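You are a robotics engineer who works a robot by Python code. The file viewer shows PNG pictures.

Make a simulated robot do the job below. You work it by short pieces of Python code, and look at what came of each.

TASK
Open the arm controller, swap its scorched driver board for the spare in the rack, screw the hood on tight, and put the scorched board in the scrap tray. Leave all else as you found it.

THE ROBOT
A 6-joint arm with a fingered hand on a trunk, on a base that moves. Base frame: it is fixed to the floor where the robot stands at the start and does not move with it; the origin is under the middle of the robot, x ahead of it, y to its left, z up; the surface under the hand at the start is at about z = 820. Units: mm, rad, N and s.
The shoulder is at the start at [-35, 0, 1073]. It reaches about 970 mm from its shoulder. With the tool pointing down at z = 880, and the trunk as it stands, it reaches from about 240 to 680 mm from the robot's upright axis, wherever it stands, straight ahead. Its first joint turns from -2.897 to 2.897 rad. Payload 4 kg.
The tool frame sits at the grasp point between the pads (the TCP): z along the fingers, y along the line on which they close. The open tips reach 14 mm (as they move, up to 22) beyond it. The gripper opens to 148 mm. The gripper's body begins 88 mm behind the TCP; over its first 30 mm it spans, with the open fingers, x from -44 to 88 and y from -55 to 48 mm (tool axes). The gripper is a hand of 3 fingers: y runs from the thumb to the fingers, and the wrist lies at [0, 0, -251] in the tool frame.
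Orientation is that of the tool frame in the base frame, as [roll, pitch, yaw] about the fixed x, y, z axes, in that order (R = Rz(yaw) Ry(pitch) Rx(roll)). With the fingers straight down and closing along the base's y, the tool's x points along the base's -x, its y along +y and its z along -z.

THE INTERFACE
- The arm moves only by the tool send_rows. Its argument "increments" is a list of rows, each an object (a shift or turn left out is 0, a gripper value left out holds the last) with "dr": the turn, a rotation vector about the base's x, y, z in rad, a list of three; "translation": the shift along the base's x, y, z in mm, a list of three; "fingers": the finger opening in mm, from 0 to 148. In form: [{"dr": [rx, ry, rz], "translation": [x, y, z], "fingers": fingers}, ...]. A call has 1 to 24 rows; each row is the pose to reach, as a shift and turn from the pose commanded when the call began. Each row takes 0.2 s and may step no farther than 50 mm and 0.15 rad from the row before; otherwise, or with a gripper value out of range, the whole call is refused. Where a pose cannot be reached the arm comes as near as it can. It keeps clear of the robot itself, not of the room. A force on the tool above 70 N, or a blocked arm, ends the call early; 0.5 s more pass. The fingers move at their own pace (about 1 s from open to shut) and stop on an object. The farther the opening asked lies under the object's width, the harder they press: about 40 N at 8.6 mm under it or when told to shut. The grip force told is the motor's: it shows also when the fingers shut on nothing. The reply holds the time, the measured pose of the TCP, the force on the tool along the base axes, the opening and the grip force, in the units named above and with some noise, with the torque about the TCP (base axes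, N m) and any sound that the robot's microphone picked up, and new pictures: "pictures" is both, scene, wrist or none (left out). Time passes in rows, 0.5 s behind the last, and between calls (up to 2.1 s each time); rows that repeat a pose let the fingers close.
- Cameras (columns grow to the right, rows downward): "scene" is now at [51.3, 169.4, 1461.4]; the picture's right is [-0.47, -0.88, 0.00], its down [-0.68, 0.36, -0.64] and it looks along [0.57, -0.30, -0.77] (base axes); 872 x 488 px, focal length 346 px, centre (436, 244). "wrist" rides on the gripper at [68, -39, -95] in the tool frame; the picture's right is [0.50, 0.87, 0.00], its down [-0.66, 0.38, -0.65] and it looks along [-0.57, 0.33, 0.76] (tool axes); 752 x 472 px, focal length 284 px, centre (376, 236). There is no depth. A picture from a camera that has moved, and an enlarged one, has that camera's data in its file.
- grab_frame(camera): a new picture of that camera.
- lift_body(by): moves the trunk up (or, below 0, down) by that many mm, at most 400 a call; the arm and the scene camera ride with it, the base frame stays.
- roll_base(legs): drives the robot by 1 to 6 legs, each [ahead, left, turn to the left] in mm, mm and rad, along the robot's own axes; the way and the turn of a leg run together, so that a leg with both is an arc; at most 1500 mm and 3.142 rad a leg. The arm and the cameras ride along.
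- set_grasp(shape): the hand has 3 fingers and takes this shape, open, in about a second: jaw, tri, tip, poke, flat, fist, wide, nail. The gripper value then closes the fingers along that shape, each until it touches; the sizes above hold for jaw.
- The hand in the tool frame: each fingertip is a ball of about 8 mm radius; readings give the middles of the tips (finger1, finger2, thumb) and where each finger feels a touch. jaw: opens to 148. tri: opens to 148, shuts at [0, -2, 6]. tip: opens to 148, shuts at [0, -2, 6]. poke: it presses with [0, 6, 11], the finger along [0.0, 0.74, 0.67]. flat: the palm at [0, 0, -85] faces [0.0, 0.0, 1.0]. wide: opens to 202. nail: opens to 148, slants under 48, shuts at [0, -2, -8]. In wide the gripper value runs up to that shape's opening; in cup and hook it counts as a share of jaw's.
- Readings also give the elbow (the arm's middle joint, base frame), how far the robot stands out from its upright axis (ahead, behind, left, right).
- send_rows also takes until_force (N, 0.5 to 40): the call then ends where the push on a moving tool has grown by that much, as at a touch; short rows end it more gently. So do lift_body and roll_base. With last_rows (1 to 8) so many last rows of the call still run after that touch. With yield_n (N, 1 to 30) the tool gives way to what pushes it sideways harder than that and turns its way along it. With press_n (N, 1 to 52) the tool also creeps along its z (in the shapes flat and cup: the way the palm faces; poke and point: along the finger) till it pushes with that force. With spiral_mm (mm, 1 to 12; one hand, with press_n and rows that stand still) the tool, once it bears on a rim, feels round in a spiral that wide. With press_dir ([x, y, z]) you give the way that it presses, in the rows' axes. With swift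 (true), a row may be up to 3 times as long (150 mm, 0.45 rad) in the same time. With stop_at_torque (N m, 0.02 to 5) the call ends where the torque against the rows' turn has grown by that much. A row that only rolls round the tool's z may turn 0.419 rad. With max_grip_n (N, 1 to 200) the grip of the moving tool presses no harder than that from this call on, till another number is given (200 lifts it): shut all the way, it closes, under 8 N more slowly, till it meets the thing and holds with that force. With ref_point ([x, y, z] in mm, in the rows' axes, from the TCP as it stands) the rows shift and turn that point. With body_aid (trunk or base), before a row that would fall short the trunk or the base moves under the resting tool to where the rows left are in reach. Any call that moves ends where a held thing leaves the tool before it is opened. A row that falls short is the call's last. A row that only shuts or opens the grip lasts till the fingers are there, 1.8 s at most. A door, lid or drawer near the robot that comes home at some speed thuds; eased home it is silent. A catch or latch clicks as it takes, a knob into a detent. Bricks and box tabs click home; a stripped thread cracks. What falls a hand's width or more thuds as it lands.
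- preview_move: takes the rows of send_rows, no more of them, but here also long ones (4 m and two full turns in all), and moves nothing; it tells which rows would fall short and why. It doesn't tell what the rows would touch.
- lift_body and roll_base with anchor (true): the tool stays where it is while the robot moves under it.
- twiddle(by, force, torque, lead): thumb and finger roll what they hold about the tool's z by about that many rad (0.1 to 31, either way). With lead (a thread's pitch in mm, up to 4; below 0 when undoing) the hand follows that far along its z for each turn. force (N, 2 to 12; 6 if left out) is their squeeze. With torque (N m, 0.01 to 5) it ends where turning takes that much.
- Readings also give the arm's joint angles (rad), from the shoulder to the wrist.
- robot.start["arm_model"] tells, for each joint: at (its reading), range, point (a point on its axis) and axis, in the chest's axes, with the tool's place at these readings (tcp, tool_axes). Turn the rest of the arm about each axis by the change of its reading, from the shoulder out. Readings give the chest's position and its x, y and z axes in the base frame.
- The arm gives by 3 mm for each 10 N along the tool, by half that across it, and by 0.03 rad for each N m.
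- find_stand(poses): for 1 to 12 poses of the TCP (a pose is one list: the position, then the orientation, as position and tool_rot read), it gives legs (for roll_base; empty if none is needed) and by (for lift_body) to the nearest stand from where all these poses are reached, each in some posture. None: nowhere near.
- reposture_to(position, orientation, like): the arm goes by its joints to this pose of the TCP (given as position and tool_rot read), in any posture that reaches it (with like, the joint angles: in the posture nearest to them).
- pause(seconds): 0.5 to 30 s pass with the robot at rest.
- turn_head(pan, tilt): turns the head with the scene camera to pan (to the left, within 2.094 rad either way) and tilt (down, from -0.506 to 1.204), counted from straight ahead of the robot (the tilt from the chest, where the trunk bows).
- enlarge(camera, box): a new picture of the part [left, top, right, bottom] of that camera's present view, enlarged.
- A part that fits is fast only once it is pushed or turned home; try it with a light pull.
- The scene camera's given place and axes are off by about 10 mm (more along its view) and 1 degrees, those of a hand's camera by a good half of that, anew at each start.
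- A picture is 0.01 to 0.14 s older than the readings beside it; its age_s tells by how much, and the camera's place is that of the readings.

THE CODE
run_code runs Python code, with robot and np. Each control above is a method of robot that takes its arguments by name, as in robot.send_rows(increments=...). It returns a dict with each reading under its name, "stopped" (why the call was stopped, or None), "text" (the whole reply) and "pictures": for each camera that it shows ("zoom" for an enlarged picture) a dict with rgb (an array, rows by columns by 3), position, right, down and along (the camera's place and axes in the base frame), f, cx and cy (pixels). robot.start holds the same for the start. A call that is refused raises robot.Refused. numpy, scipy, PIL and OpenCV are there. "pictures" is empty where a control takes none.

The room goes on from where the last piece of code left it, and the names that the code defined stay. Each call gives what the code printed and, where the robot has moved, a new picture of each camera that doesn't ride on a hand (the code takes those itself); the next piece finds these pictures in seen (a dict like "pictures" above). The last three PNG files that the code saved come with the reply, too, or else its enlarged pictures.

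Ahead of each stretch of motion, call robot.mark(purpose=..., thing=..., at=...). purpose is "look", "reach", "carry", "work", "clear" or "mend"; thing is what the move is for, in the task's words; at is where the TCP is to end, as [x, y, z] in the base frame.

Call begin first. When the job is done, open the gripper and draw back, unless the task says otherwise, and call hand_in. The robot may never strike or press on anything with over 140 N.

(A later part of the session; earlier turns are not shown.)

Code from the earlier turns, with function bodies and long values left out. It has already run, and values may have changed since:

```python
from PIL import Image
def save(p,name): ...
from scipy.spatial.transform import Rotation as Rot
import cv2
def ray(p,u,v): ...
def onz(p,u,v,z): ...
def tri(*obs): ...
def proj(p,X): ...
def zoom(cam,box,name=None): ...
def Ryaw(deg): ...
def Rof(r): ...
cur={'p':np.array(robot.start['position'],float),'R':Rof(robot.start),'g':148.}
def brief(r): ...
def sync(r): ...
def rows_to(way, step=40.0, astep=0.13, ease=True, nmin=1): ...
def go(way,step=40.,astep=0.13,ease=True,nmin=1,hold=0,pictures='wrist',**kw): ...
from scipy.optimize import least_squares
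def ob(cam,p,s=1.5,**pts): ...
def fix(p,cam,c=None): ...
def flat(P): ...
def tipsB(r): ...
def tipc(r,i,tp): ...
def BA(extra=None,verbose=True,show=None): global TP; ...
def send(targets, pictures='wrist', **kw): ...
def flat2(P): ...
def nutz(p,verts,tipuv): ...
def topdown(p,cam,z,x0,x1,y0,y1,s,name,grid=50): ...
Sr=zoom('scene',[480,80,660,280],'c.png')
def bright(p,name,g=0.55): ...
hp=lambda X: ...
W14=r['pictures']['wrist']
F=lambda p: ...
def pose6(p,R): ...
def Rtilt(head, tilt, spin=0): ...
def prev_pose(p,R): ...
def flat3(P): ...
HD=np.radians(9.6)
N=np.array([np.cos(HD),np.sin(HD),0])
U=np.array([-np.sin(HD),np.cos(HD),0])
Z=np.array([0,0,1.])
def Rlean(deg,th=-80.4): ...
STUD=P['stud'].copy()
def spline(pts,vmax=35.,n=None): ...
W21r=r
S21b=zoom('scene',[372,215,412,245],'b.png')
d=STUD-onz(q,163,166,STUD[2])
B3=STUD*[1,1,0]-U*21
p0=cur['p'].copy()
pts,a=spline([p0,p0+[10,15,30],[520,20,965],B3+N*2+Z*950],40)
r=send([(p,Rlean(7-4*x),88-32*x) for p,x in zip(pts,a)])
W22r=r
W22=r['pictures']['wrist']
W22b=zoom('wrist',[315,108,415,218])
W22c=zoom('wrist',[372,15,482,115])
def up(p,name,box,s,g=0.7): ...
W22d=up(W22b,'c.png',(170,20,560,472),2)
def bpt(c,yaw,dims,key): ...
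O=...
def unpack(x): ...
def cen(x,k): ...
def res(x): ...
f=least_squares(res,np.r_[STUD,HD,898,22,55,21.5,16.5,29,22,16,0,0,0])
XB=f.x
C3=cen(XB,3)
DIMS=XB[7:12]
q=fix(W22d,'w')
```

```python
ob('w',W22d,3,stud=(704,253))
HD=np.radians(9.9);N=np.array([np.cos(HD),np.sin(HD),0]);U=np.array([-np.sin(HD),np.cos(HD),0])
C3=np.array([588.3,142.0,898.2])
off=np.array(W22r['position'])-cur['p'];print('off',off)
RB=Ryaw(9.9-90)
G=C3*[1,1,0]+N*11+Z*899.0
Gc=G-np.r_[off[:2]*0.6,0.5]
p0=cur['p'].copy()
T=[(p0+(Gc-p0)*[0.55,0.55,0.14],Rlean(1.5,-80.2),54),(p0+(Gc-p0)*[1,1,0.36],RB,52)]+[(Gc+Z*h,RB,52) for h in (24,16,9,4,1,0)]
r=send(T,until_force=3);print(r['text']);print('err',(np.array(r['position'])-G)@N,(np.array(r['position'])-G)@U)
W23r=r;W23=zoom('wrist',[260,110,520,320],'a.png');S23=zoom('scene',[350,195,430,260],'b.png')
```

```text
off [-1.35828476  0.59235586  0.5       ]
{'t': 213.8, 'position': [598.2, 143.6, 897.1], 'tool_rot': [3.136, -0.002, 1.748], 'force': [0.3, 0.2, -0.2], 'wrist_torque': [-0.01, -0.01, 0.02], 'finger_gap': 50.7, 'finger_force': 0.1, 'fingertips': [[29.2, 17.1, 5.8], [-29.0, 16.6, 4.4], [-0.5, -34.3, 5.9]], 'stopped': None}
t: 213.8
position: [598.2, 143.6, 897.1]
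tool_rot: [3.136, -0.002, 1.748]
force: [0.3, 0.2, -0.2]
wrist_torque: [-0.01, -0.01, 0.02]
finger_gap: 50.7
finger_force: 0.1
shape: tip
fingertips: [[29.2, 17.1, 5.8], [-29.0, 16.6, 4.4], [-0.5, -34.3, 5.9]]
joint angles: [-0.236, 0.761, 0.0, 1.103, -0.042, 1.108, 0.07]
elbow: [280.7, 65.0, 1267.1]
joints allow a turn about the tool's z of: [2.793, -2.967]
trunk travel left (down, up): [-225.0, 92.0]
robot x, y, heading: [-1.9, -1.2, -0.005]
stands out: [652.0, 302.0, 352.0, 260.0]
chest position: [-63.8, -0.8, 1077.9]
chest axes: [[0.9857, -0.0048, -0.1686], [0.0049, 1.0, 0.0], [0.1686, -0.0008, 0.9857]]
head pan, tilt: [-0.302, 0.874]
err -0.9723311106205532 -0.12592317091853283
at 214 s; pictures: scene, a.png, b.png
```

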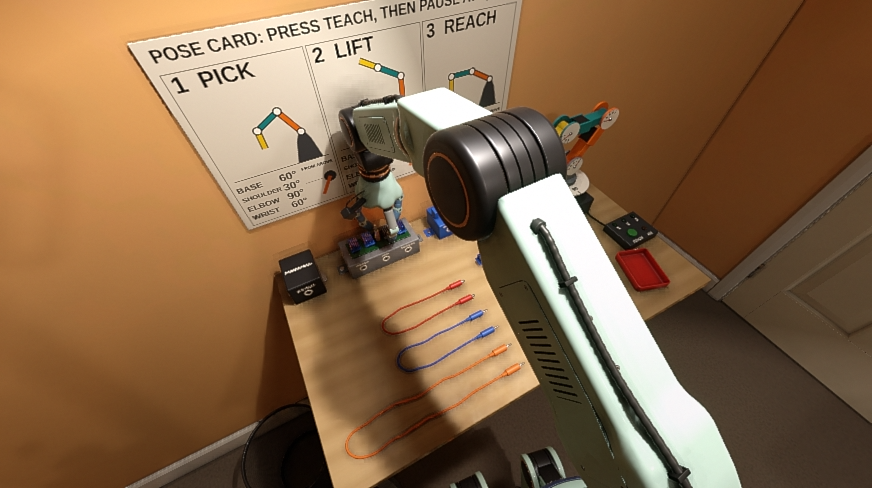

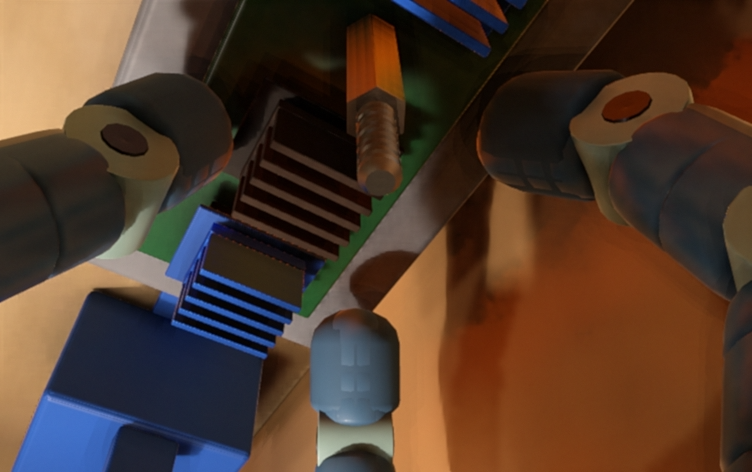

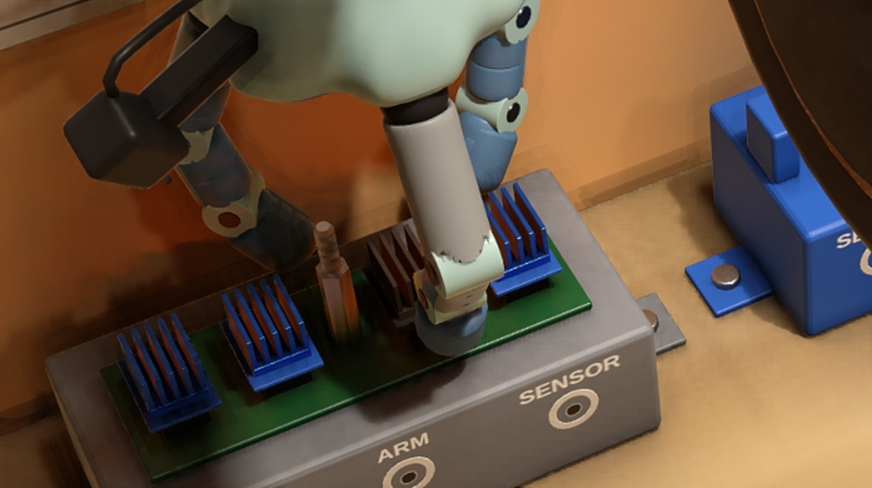

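```python
def fitboard(views,c0,yaw0,fixz=None,tilt=False):
    def mk(x):
        return x[:3],Rot.from_rotvec([x[4],x[5],0]).as_matrix()@Rot.from_euler('z',x[3]).as_matrix()
    def res(x):
        c,R=mk(x);r=[]
        for p,cam,pts,sg in views:
            for key,uv in pts.items(): r+=list((proj(fix(p,cam),c+R@bpt(np.zeros(3),0,DIMS,key))-uv)/sg)
        r+=[x[4]/(0.1 if tilt else 1e-4),x[5]/(0.1 if tilt else 1e-4)]
        if fixz is not None: r+=[(x[2]-fixz)/0.3]
        return r
    f=least_squares(res,np.r_[c0,yaw0,0,0]);sd=np.sqrt(np.diag(np.linalg.inv(f.jac.T@f.jac)))
    print('fit',f.x[:3].round(2),np.degrees(f.x[3:]).round(2),'sd',sd[:3].round(2),np.degrees(sd[3:]).round(2),'cost',round(f.cost,1))
    return mk(f.x)
def overlay(p,cam,boards,name,g=0.7,s=1.5):
    im=(255*(np.asarray(p['rgb'])/255.)**g).astype(np.uint8);im=cv2.resize(im,None,fx=s,fy=s,interpolation=cv2.INTER_CUBIC)
    for c,R in boards:
        for t,col in (('f',(255,255,0)),('p',(0,255,255))):
            Q=[proj(fix(p,cam),c+R@bpt(np.zeros(3),0,DIMS,t+k))*s for k in ('FL','BL','BR','FR')]
            cv2.polylines(im,[np.round(np.array(Q)*16).astype(np.int32)],True,col,1,cv2.LINE_AA,4)
    Image.fromarray(im).save(name)
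RZ=lambda a:Rot.from_euler('z',a).as_matrix()
W23b=zoom('wrist',[320,135,420,275]);overlay(W23b,'w',[(C3,RZ(HD)),(C3-U*31.85,RZ(HD))],'a.png')
Gc=cur['p']+N*1.2+Z*1.6
r=send([(Gc,None,48),(Gc,None,0),(Gc,None,0),(Gc,None,0)],max_grip_n=6);print(r['text'])
W24r=r;W24=zoom('wrist',[260,110,520,320]);bright(W24,'b.png',0.7);S24=zoom('scene',[350,195,430,260],'c.png')
```

```text
{'t': 216.2, 'position': [600.6, 143.0, 900.0], 'tool_rot': [3.136, -0.002, 1.748], 'force': [0.8, 0.4, 0.0], 'wrist_torque': [-0.03, -0.04, 0.02], 'finger_gap': 20.5, 'finger_force': 5.9, 'fingertips': [[4.3, 3.9, 5.7], [-7.1, 3.4, 5.5], [-0.4, -29.6, 6.6]], 'stopped': None}
t: 216.2
position: [600.6, 143.0, 900.0]
tool_rot: [3.136, -0.002, 1.748]
force: [0.8, 0.4, 0.0]
mean force: [0.73, 0.58, 0.42]
wrist_torque: [-0.03, -0.04, 0.02]
finger_gap: 20.5
finger_force: 5.9
shape: tip
fingertips: [[4.3, 3.9, 5.7], [-7.1, 3.4, 5.5], [-0.4, -29.6, 6.6]]
touch: [[2.5, 1.2, 5.8], -, [-0.3, -23.9, 6.2]]
joint angles: [-0.234, 0.764, 0.0, 1.093, -0.042, 1.115, 0.068]
elbow: [283.2, 66.9, 1268.3]
joints allow a turn about the tool's z of: [2.793, -2.967]
trunk travel left (down, up): [-225.0, 92.0]
robot x, y, heading: [-1.9, -1.2, -0.005]
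stands out: [650.0, 302.0, 353.0, 260.0]
chest position: [-63.7, -0.7, 1077.9]
chest axes: [[0.9857, -0.0048, -0.1687], [0.0049, 1.0, -0.0001], [0.1687, -0.0007, 0.9857]]
head pan, tilt: [-0.302, 0.874]
at 216 s; pictures: scene, a.png, b.png, c.png
```

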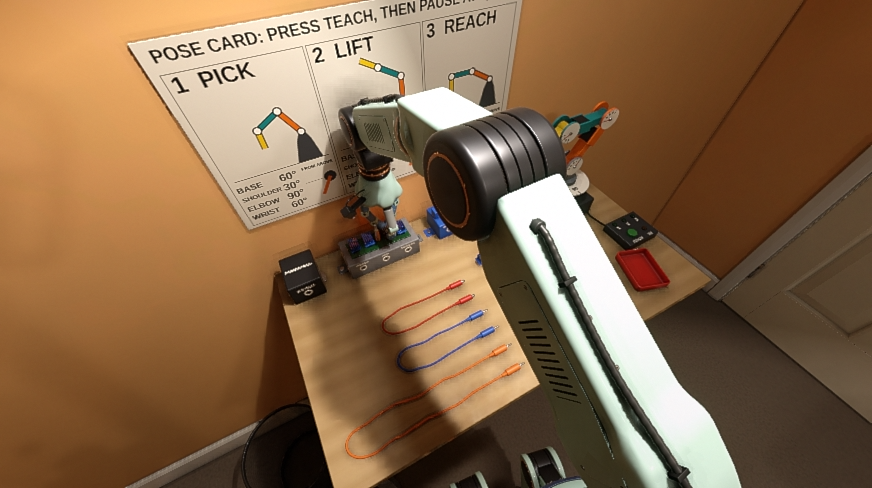

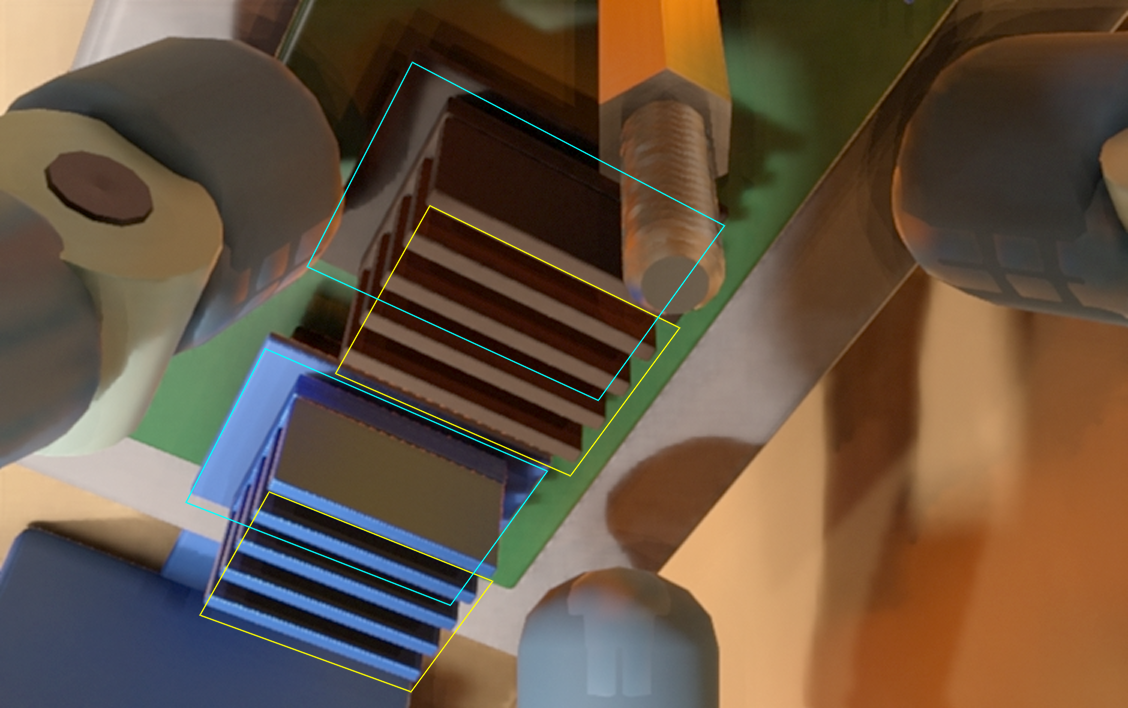

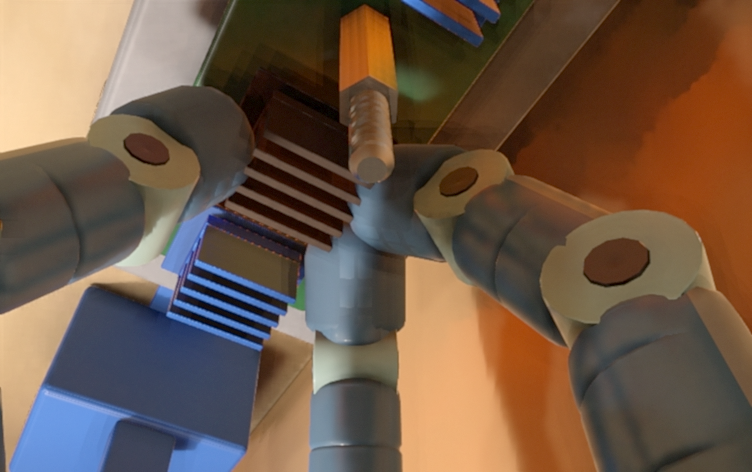

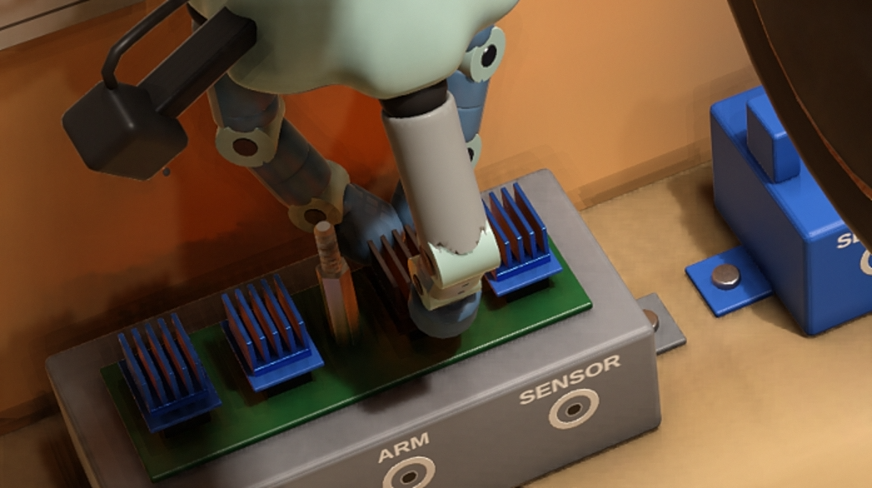

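```python
robot.mark(purpose='work',thing='scorched driver board (pull out)',at=[600,143,915])
p0=cur['p'].copy()
r=send([(p0+Z*h,None,0) for h in (0,0.7,1.7,3,4.5,6,8,10,12,14)],max_grip_n=10);print(r['text'])
W25r=r;W25=zoom('wrist',[260,110,520,320]);bright(W25,'a.png',0.7);S25=zoom('scene',[350,195,430,260],'b.png')
```

```text
{'t': 218.5, 'position': [601.1, 143.2, 913.2], 'tool_rot': [3.136, -0.002, 1.748], 'force': [0.5, -0.1, 0.3], 'wrist_torque': [0.04, 0.02, 0.01], 'finger_gap': 20.4, 'finger_force': 9.9, 'fingertips': [[5.0, 2.8, 6.6], [-6.8, 2.8, 5.6], [-0.4, -29.6, 6.6]], 'stopped': None}
t: 218.5
position: [601.1, 143.2, 913.2]
tool_rot: [3.136, -0.002, 1.748]
force: [0.5, -0.1, 0.3]
wrist_torque: [0.04, 0.02, 0.01]
finger_gap: 20.4
finger_force: 9.9
shape: tip
fingertips: [[5.0, 2.8, 6.6], [-6.8, 2.8, 5.6], [-0.4, -29.6, 6.6]]
touch: [-, -, [-0.1, -23.0, 5.7]]
joint angles: [-0.236, 0.749, 0.0, 1.08, -0.042, 1.141, 0.068]
elbow: [277.1, 63.7, 1274.1]
joints allow a turn about the tool's z of: [2.793, -2.967]
trunk travel left (down, up): [-225.0, 92.0]
robot x, y, heading: [-1.9, -1.2, -0.005]
stands out: [650.0, 302.0, 353.0, 260.0]
chest position: [-63.8, -0.8, 1077.9]
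chest axes: [[0.9857, -0.0048, -0.1686], [0.0049, 1.0, 0.0], [0.1686, -0.0008, 0.9857]]
head pan, tilt: [-0.302, 0.874]
heard: pop
at 219 s; pictures: scene, a.png, b.png
```

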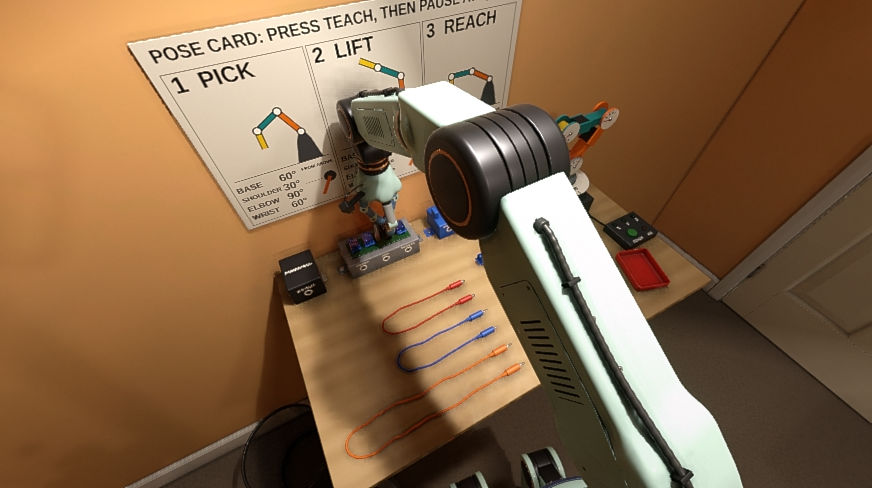

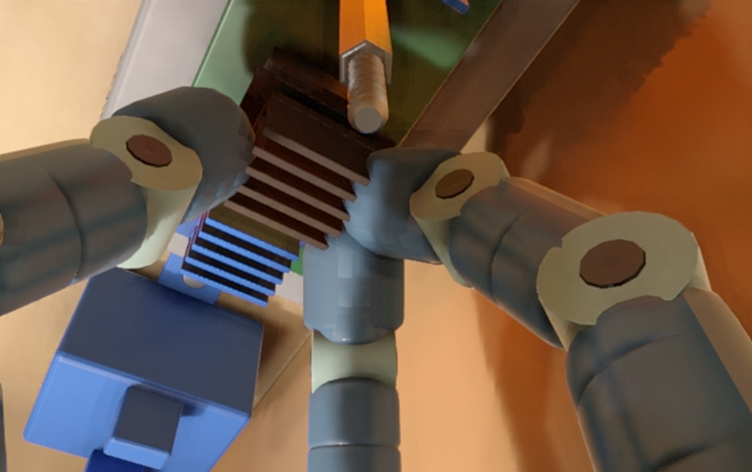

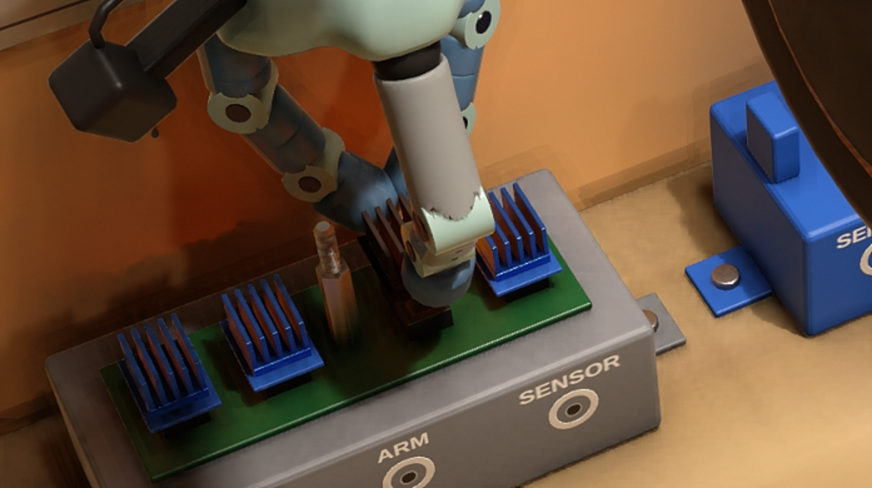

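```python
print([tri((fix(Sr,'s'),*a),(fix(W14,'w'),*b)) for a,b in [((416,371),(441,234)),((480,352),(413,256)),((539,420),(378,226)),((473,447),(406,204))]])
for z in (836,840): print([onz(fix(Sr,'s'),u,v,z).round(0) for u,v in [(414,370),(481,350),(541,421),(473,447)]])
robot.mark(purpose='carry',thing='scorched driver board',at=[360,-380,848])
p0=cur['p'].copy()
r=send([(p0+Z*6,None,0),(p0+Z*16,None,0),(p0+Z*25-N*6,None,0),(p0+Z*30-N*20-U*4,None,0),(p0+Z*32-N*30-U*8,None,0)])
W26r=r;W26=r['pictures']['wrist'];bright(W26,'a.png',0.7)
uv=proj(fix(W26,'w'),C3-Z*20);print(uv)
W26a=zoom('wrist',[uv[0]-50,uv[1]-45,uv[0]+50,uv[1]+45]);bright(W26a,'b.png',0.45)
S26=zoom('scene',[372,215,412,250]);bright(S26,'c.png',0.5)
```

```text
[(array([ 414.5, -367.7,  813.5]), [0.0, 0.0]), (array([ 396.5, -432.1,  828.3]), [2.1, 2.1]), (array([ 298.3, -411.1,  831. ]), [2.2, 2.2]), (array([ 316.2, -353.3,  809.8]), [1.0, 1.0])]
[array([ 404., -348.,  836.]), array([ 392., -425.,  836.]), array([ 297., -409.,  836.]), array([ 305., -332.,  836.])]
[array([ 402., -345.,  840.]), array([ 390., -422.,  840.]), array([ 295., -405.,  840.]), array([ 303., -329.,  840.])]
{'t': 219.9, 'position': [572.3, 129.6, 946.2], 'tool_rot': [3.138, 0.006, 1.747], 'force': [1.0, -0.7, 0.3], 'wrist_torque': [0.01, 0.02, -0.01], 'finger_gap': 20.4, 'finger_force': 9.6, 'fingertips': [[5.0, 2.8, 6.6], [-6.8, 2.8, 5.6], [-0.4, -29.6, 6.6]], 'stopped': None}
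[413.25801992 145.29924603]
at 220 s; pictures: scene, a.png, b.png, c.png
```

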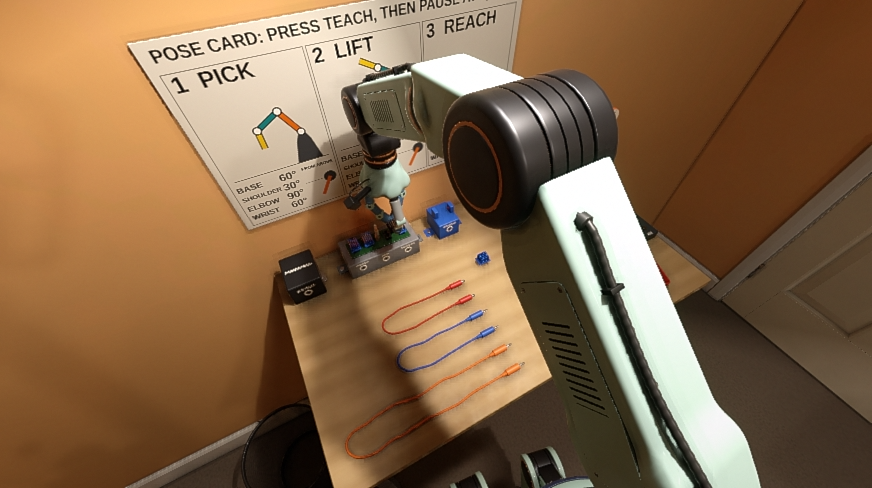

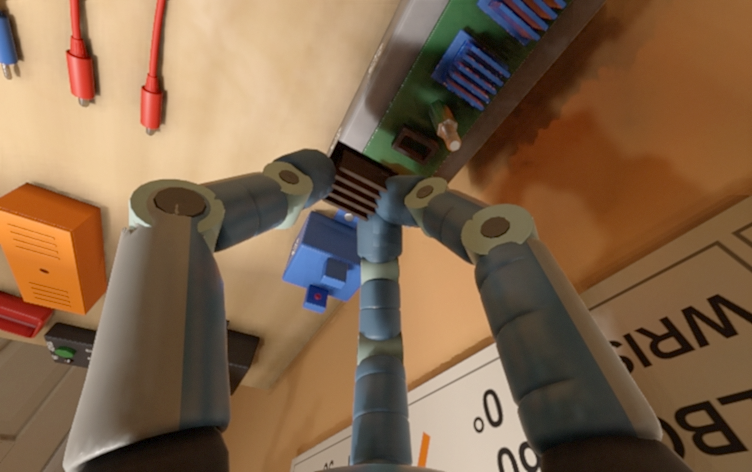

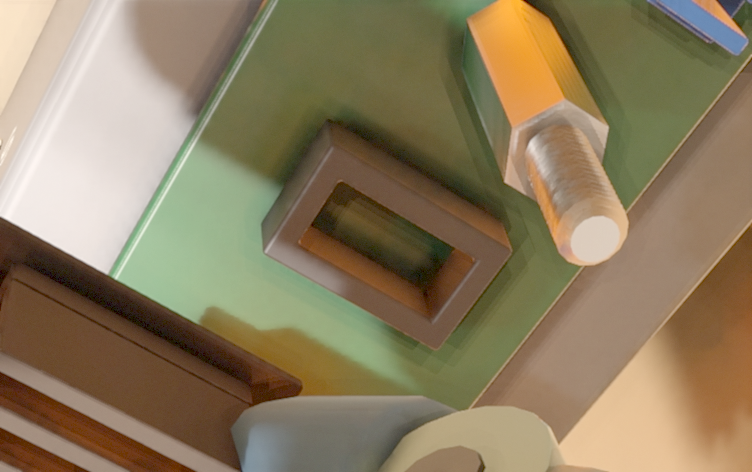

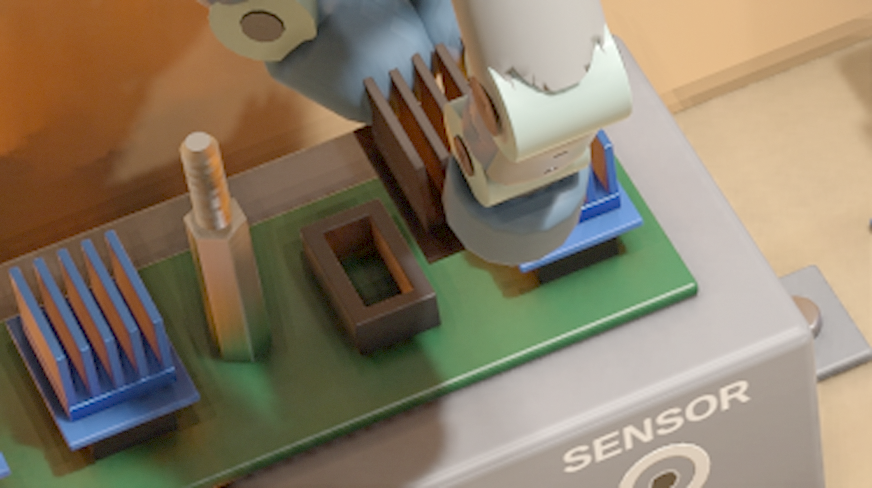

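```python
TR=np.array([349.,-378,0]);Rt=Ryaw(-9)
Gt=TR+Rt[:,1]*8
p0=cur['p'].copy()
pts,a=spline([p0,[500,20,955],[400,-230,945],[355,-350,915],Gt+Z*885],40)
r=send([(p,Ryaw(-80.1+71.1*x),0) for p,x in zip(pts,a)])
W27r=r;W27=r['pictures']['wrist'];save(W27,'a.png')
S27=zoom('scene',[335,205,430,280],'b.png')
```

```text
{'t': 223.7, 'position': [349.7, -370.3, 882.7], 'tool_rot': [-3.139, -0.001, 2.99], 'force': [-0.8, 0.3, 0.1], 'wrist_torque': [-0.01, 0.03, 0.0], 'finger_gap': 20.4, 'finger_force': 10.0, 'fingertips': [[4.2, 3.1, 5.8], [-6.8, 2.8, 5.6], [-0.4, -29.6, 6.6]], 'stopped': None}
at 224 s; pictures: scene, a.png, b.png
```

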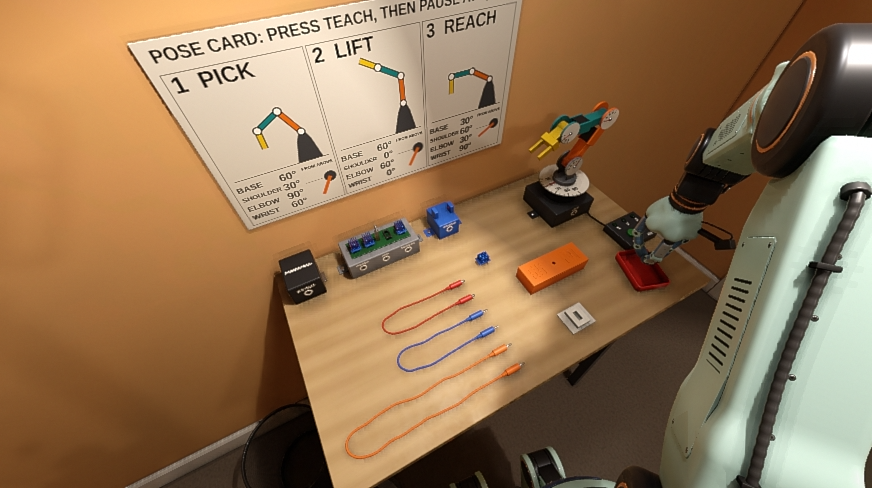

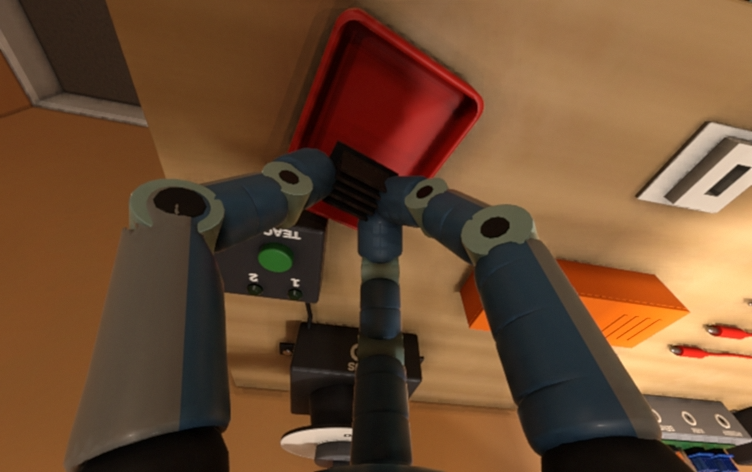

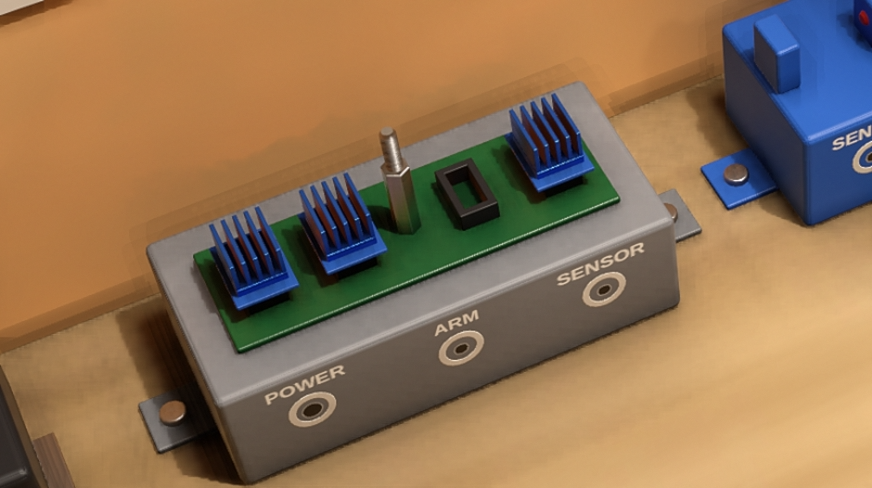

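```python
print(tri((fix(W27,'w'),352,6),(fix(Sr,'s'),542,421)),tri((fix(W27,'w'),488,104),(fix(Sr,'s'),473,449)))
im=topdown(W27,'w',838,280,420,-450,-310,5,'a.png',grid=10)
S27b=zoom('scene',[600,225,690,300],'b.png')
```

```text
(array([ 293.9, -405.3,  841. ]), [0.4, 0.4]) (array([ 305.1, -333. ,  832.4]), [0.6, 0.6])
at 224 s; pictures: a.png, b.png
```

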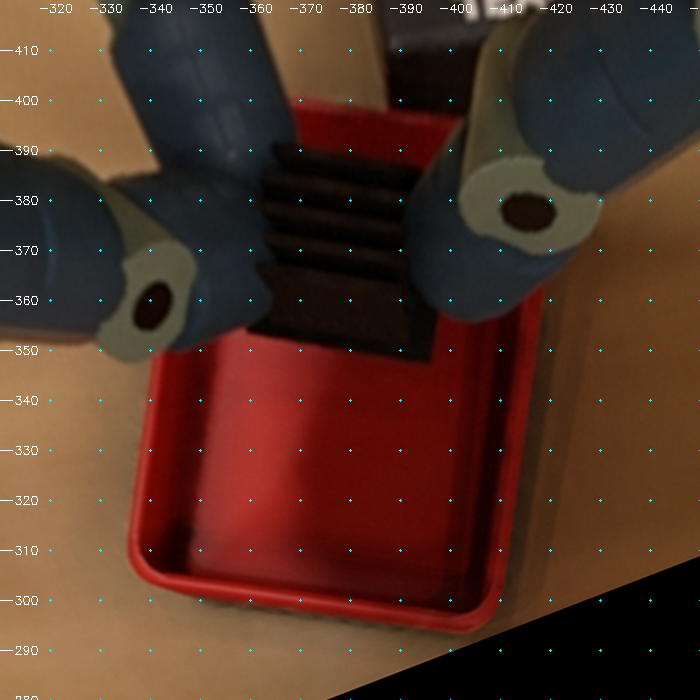

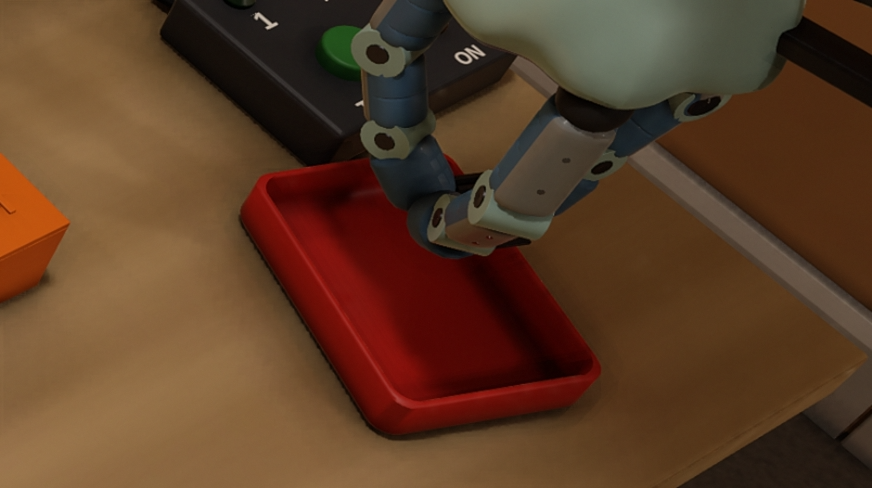

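```python
g=cur['p']*[1,1,0]+[0,1.2,0]
r=send([(g+Z*z,None,0) for z in [880,873,866,860,856]+list(np.arange(854.5,840,-1.2))],until_force=2);print(r['text'])
W28=zoom('wrist',[240,60,540,300]);bright(W28,'a.png',0.6);S28=zoom('scene',[600,225,690,300],'b.png')
```

```text
{'t': 226.9, 'position': [350.3, -368.9, 849.1], 'tool_rot': [-3.139, -0.001, 2.987], 'force': [0.1, 0.6, 1.3], 'wrist_torque': [0.02, 0.04, 0.01], 'finger_gap': 20.5, 'finger_force': 9.6, 'fingertips': [[4.2, 3.1, 5.8], [-6.8, 2.8, 5.6], [-0.4, -29.6, 6.6]], 'stopped': "stopped in row 12: the force on the tool changed by as much as was asked; the commanded pose now lies on the row's line, as far along as the tool got"}
t: 226.9
position: [350.3, -368.9, 849.1]
tool_rot: [-3.139, -0.001, 2.987]
force: [0.1, 0.6, 1.3]
wrist_torque: [0.02, 0.04, 0.01]
finger_gap: 20.5
finger_force: 9.6
shape: tip
fingertips: [[4.2, 3.1, 5.8], [-6.8, 2.8, 5.6], [-0.4, -29.6, 6.6]]
touch: [-, -, [-0.2, -24.8, 5.8]]
joint angles: [0.771, 0.59, 0.0, 1.698, 0.173, 0.737, -2.316]
elbow: [182.4, -170.2, 1328.6]
joints allow a turn about the tool's z of: [5.236, -0.698]
trunk travel left (down, up): [-225.0, 92.0]
robot x, y, heading: [-1.9, -1.2, -0.005]
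stands out: [411.0, 302.0, 353.0, 438.0]
chest position: [-63.9, -0.7, 1077.9]
chest axes: [[0.9857, -0.0048, -0.1686], [0.0049, 1.0, 0.0], [0.1686, -0.0008, 0.9857]]
head pan, tilt: [-0.302, 0.874]
stopped in row 12: the force on the tool changed by as much as was asked; the commanded pose now lies on the row's line, as far along as the tool got
at 227 s; pictures: scene, a.png, b.png
```

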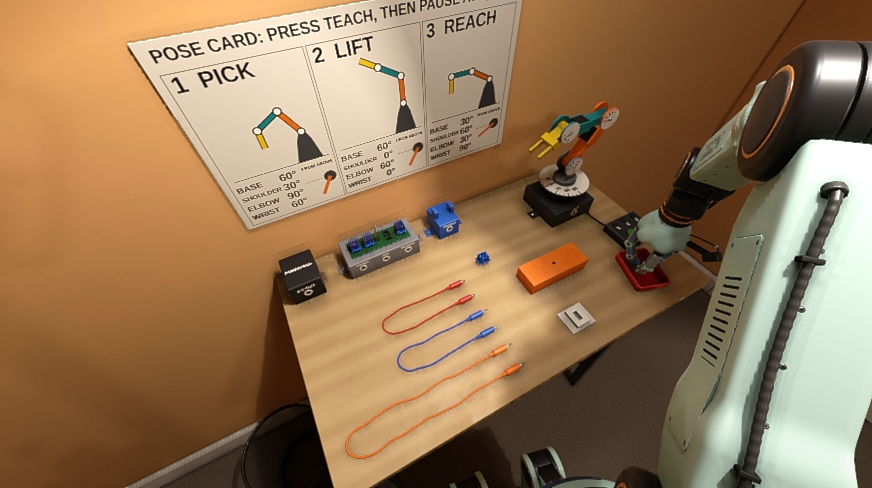

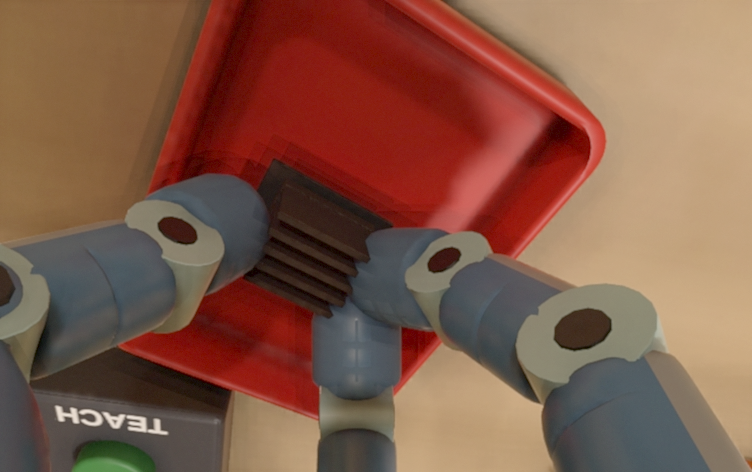

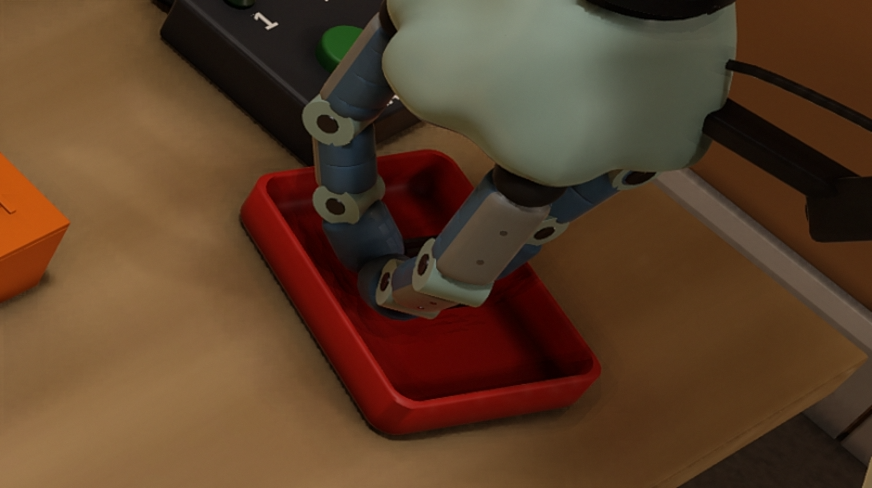

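```python
robot.mark(purpose='clear',thing='scorched driver board',at=[350,-369,890])
p0=cur['p'].copy()
r=send([(p0,None,46),(p0+Z*2,None,49),(p0+Z*10,None,52),(p0+Z*26,None,52),(p0+Z*46,None,52)],pictures='wrist')
save(r['pictures']['wrist'],'c.png')
CS=np.array([487.3,-54,844.]);Rs_=Ryaw(8.5)
robot.mark(purpose='reach',thing='spare driver board',at=list(CS+Rs_[:,1]*11+Z*1))
p0=cur['p'].copy()
pts,a=spline([p0,[375,-310,918],[460,-120,915],CS*[1,1,0]+Rs_[:,1]*11+Z*878],40)
r=send([(p,Ryaw(-9+17.5*x),52) for p,x in zip(pts,a)])
W29r=r;W29=r['pictures']['wrist'];uv=proj(fix(W29,'w'),CS-Z*8);print(uv)
W29a=zoom('wrist',[uv[0]-60,uv[1]-45,uv[0]+60,uv[1]+45]);overlay(W29a,'w',[(CS,RZ(np.radians(98.5)))],'a.png',s=1.5)
S29=zoom('scene',[600,225,690,300],'b.png')
```

```text
{'t': 229.0, 'position': [347.7, -369.2, 895.2], 'tool_rot': [-3.14, -0.001, 2.987], 'force': [0.0, 0.8, -0.5], 'wrist_torque': [0.02, -0.01, 0.0], 'finger_gap': 51.1, 'finger_force': 0.1, 'fingertips': [[29.3, 17.1, 5.5], [-29.6, 16.5, 6.0], [0.2, -33.7, 5.2]], 'stopped': None}
{'t': 231.9, 'position': [486.2, -42.2, 877.9], 'tool_rot': [3.136, -0.001, -2.993], 'force': [0.1, -0.2, -0.6], 'wrist_torque': [-0.03, 0.01, -0.02], 'finger_gap': 50.9, 'finger_force': 0.0, 'fingertips': [[29.3, 17.1, 5.5], [-29.6, 16.5, 6.0], [0.2, -33.7, 5.2]], 'stopped': None}
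[362.11339905 156.76457499]
at 232 s; pictures: scene, c.png, a.png, b.png
```

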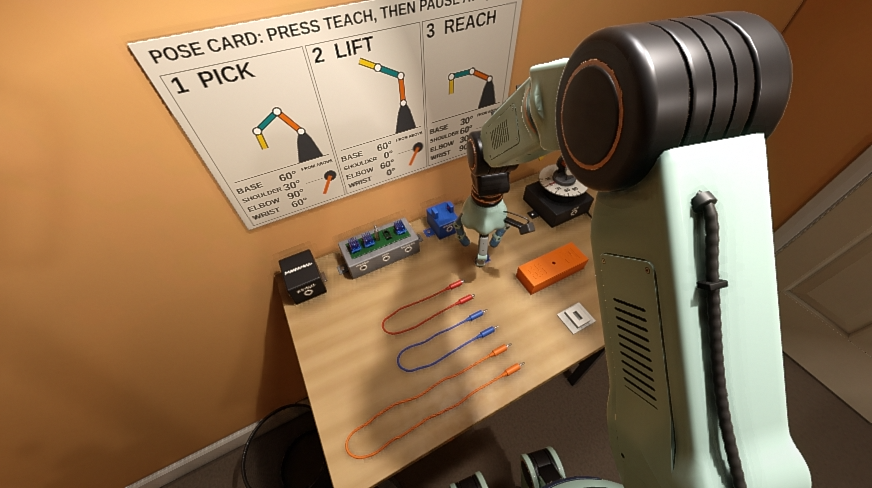

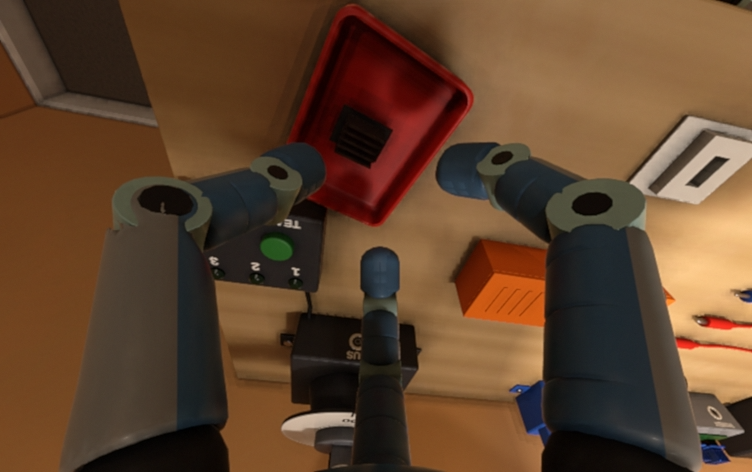

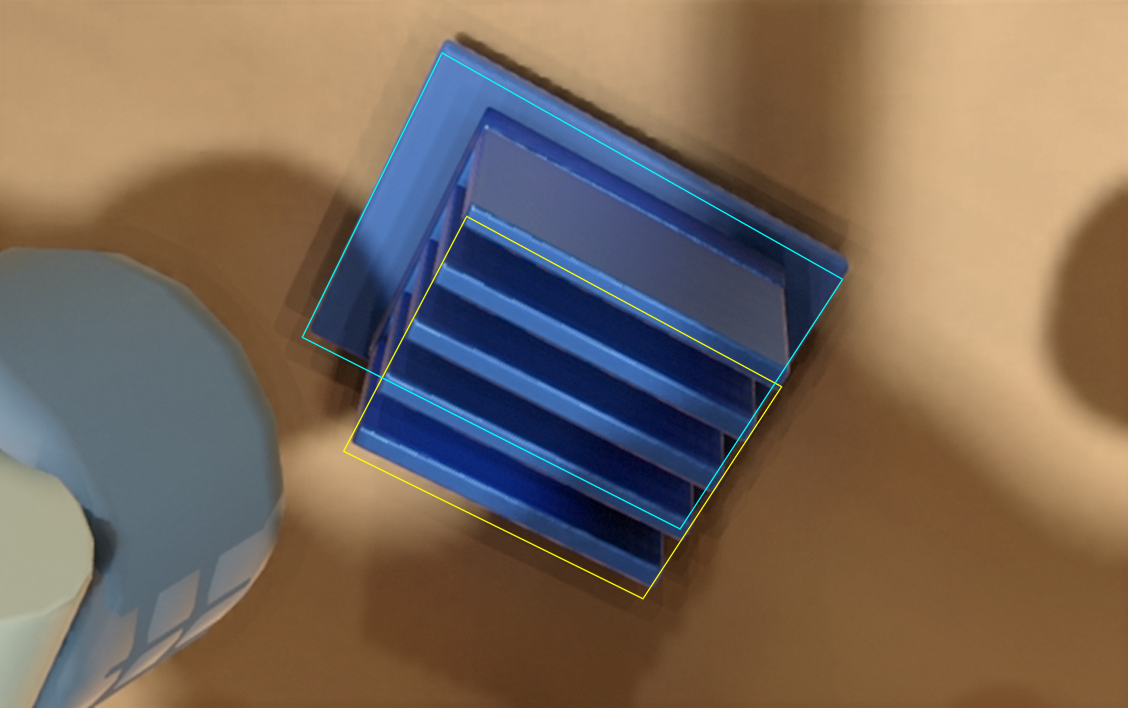

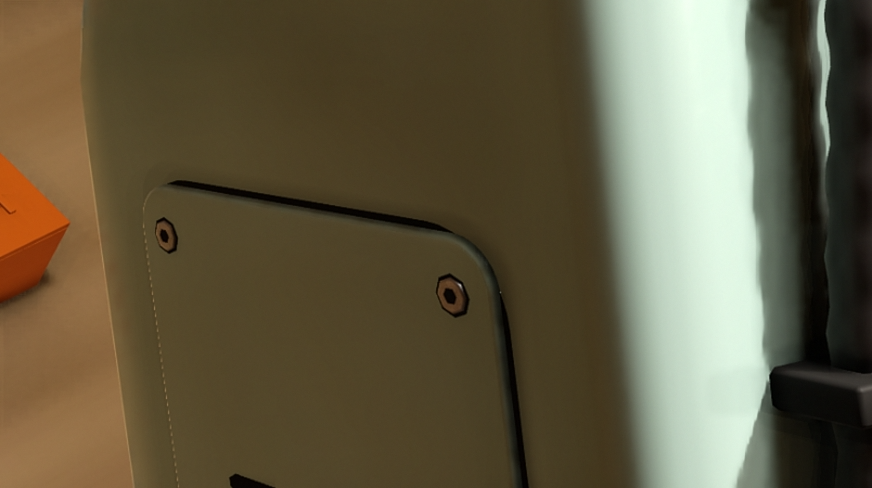

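```python
sc=lambda d,s:{k:(v[0]/s,v[1]/s) for k,v in d.items()}
v1=(W29a,'w',sc(dict(fFL=(472,206),fBL=(790,373),fBR=(650,586),fFR=(352,440),pFL=(447,42),pBL=(850,262),pFR=(310,330)),1.5),2)
c,R=fitboard([v1],CS,np.radians(98.5))
c,R=fitboard([v1],CS,np.radians(98.5),fixz=843.7)
CS2=c;yawS=np.degrees(np.arctan2(R[1,0],R[0,0]))
Rs_=Ryaw(yawS-90)
off=np.array(W29r['position'])-cur['p'];print('off',off)
G=CS2+Rs_[:,1]*11+Z*0.8
Gc=G-np.r_[off[:2]*0.8,off[2]]
p0=cur['p'].copy()
T=[(p0+(Gc-p0)*[0.6,0.6,0.2],Rs_,52)]+[(Gc+Z*h,Rs_,52) for h in (18,10,4,1,0)]
r=send(T,until_force=3,pictures='none');print('err',Rs_.T@(np.array(r['position'])-G))
W30r=r;W30=zoom('wrist',[290,140,470,290]);overlay(W30,'w',[(c,R)],'a.png',s=1.2)
```

```text
fit [486.58 -53.94 843.46] [99.18 -0.    0.  ] sd [0.25 0.16 0.61] [0.27 0.01 0.01] cost 1.3
fit [486.5  -53.98 843.65] [99.18 -0.    0.  ] sd [0.13 0.1  0.27] [0.27 0.01 0.01] cost 1.3
off [ 0.52590352  0.9208255  -0.1       ]
{'t': 233.9, 'position': [483.0, -43.1, 843.4], 'tool_rot': [3.136, -0.001, -2.984], 'force': [-0.7, 0.3, -0.2], 'wrist_torque': [-0.02, 0.03, -0.01], 'finger_gap': 50.9, 'finger_force': 0.0, 'fingertips': [[29.3, 17.1, 5.5], [-29.6, 16.5, 6.0], [0.2, -33.7, 5.2]], 'stopped': None}
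err [1.7195959  0.30285768 1.05367411]
at 234 s; pictures: scene, a.png
```

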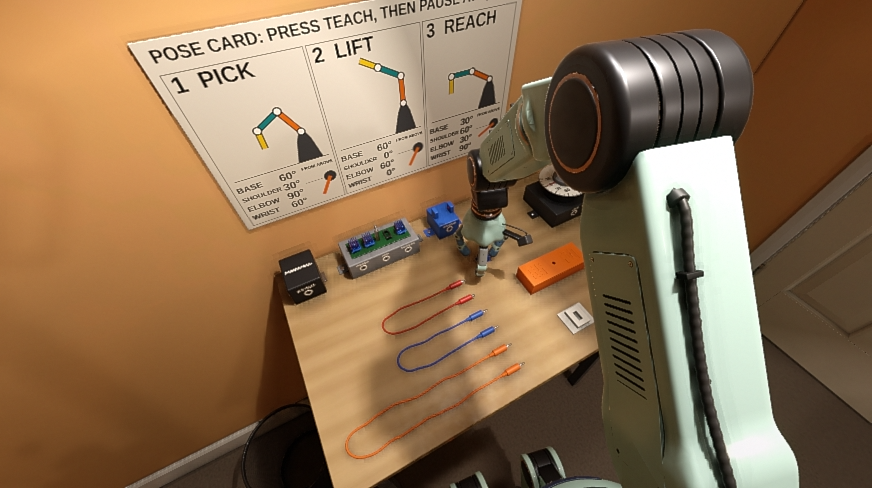

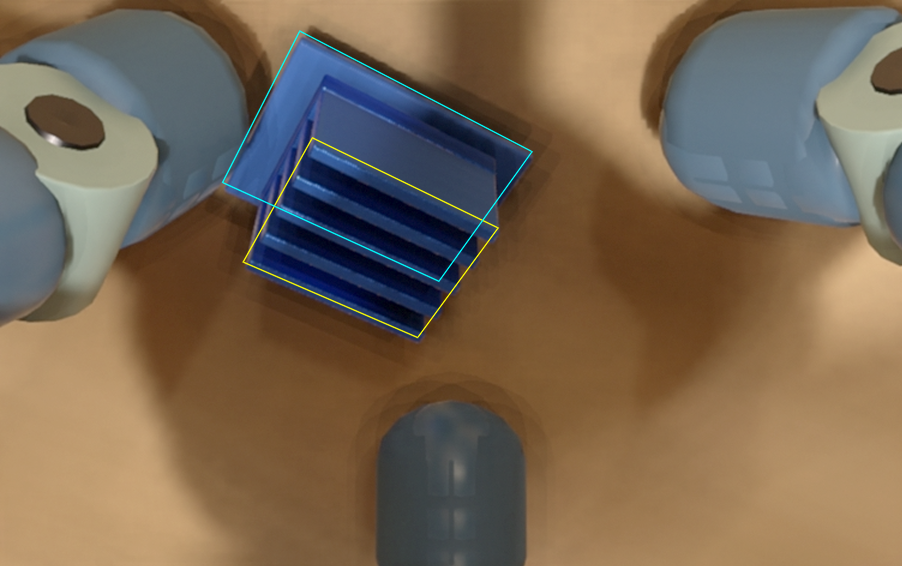

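```python
g=cur['p']-Rs_[:,0]*1.0+Z*0.3
r=send([(g,None,49),(g,None,46),(g,None,42.5),(g,None,39),(g,None,39)],max_grip_n=5);print(r['text']);print('err',Rs_.T@(np.array(r['position'])-G))
W31r=r;W31=zoom('wrist',[290,140,470,290]);overlay(W31,'w',[(c,R)],'a.png',s=1.2)
```

```text
{'t': 235.4, 'position': [485.7, -44.4, 844.1], 'tool_rot': [3.136, -0.001, -2.984], 'force': [-0.8, -0.4, 0.2], 'wrist_torque': [-0.02, -0.01, 0.0], 'finger_gap': 38.9, 'finger_force': 0.2, 'fingertips': [[24.9, 13.1, 6.7], [-23.9, 12.5, 5.8], [-0.4, -27.7, 6.3]], 'stopped': None}
t: 235.4
position: [485.7, -44.4, 844.1]
tool_rot: [3.136, -0.001, -2.984]
force: [-0.8, -0.4, 0.2]
mean force: [-0.01, -0.06, 0.09]
wrist_torque: [-0.02, -0.01, 0.0]
finger_gap: 38.9
finger_force: 0.2
shape: tip
fingertips: [[24.9, 13.1, 6.7], [-23.9, 12.5, 5.8], [-0.4, -27.7, 6.3]]
joint angles: [0.084, 0.531, 0.0, 1.742, 0.03, 0.7, -1.838]
elbow: [230.3, -19.2, 1333.6]
joints allow a turn about the tool's z of: [4.712, -1.047]
trunk travel left (down, up): [-225.0, 92.0]
robot x, y, heading: [-1.9, -1.2, -0.005]
stands out: [543.0, 302.0, 353.0, 260.0]
chest position: [-63.8, -0.8, 1077.9]
chest axes: [[0.9857, -0.0048, -0.1686], [0.0049, 1.0, 0.0], [0.1686, -0.0008, 0.9857]]
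head pan, tilt: [-0.302, 0.874]
err [-0.73844023 -1.41121886  0.35367411]
at 235 s; pictures: scene, a.png
```

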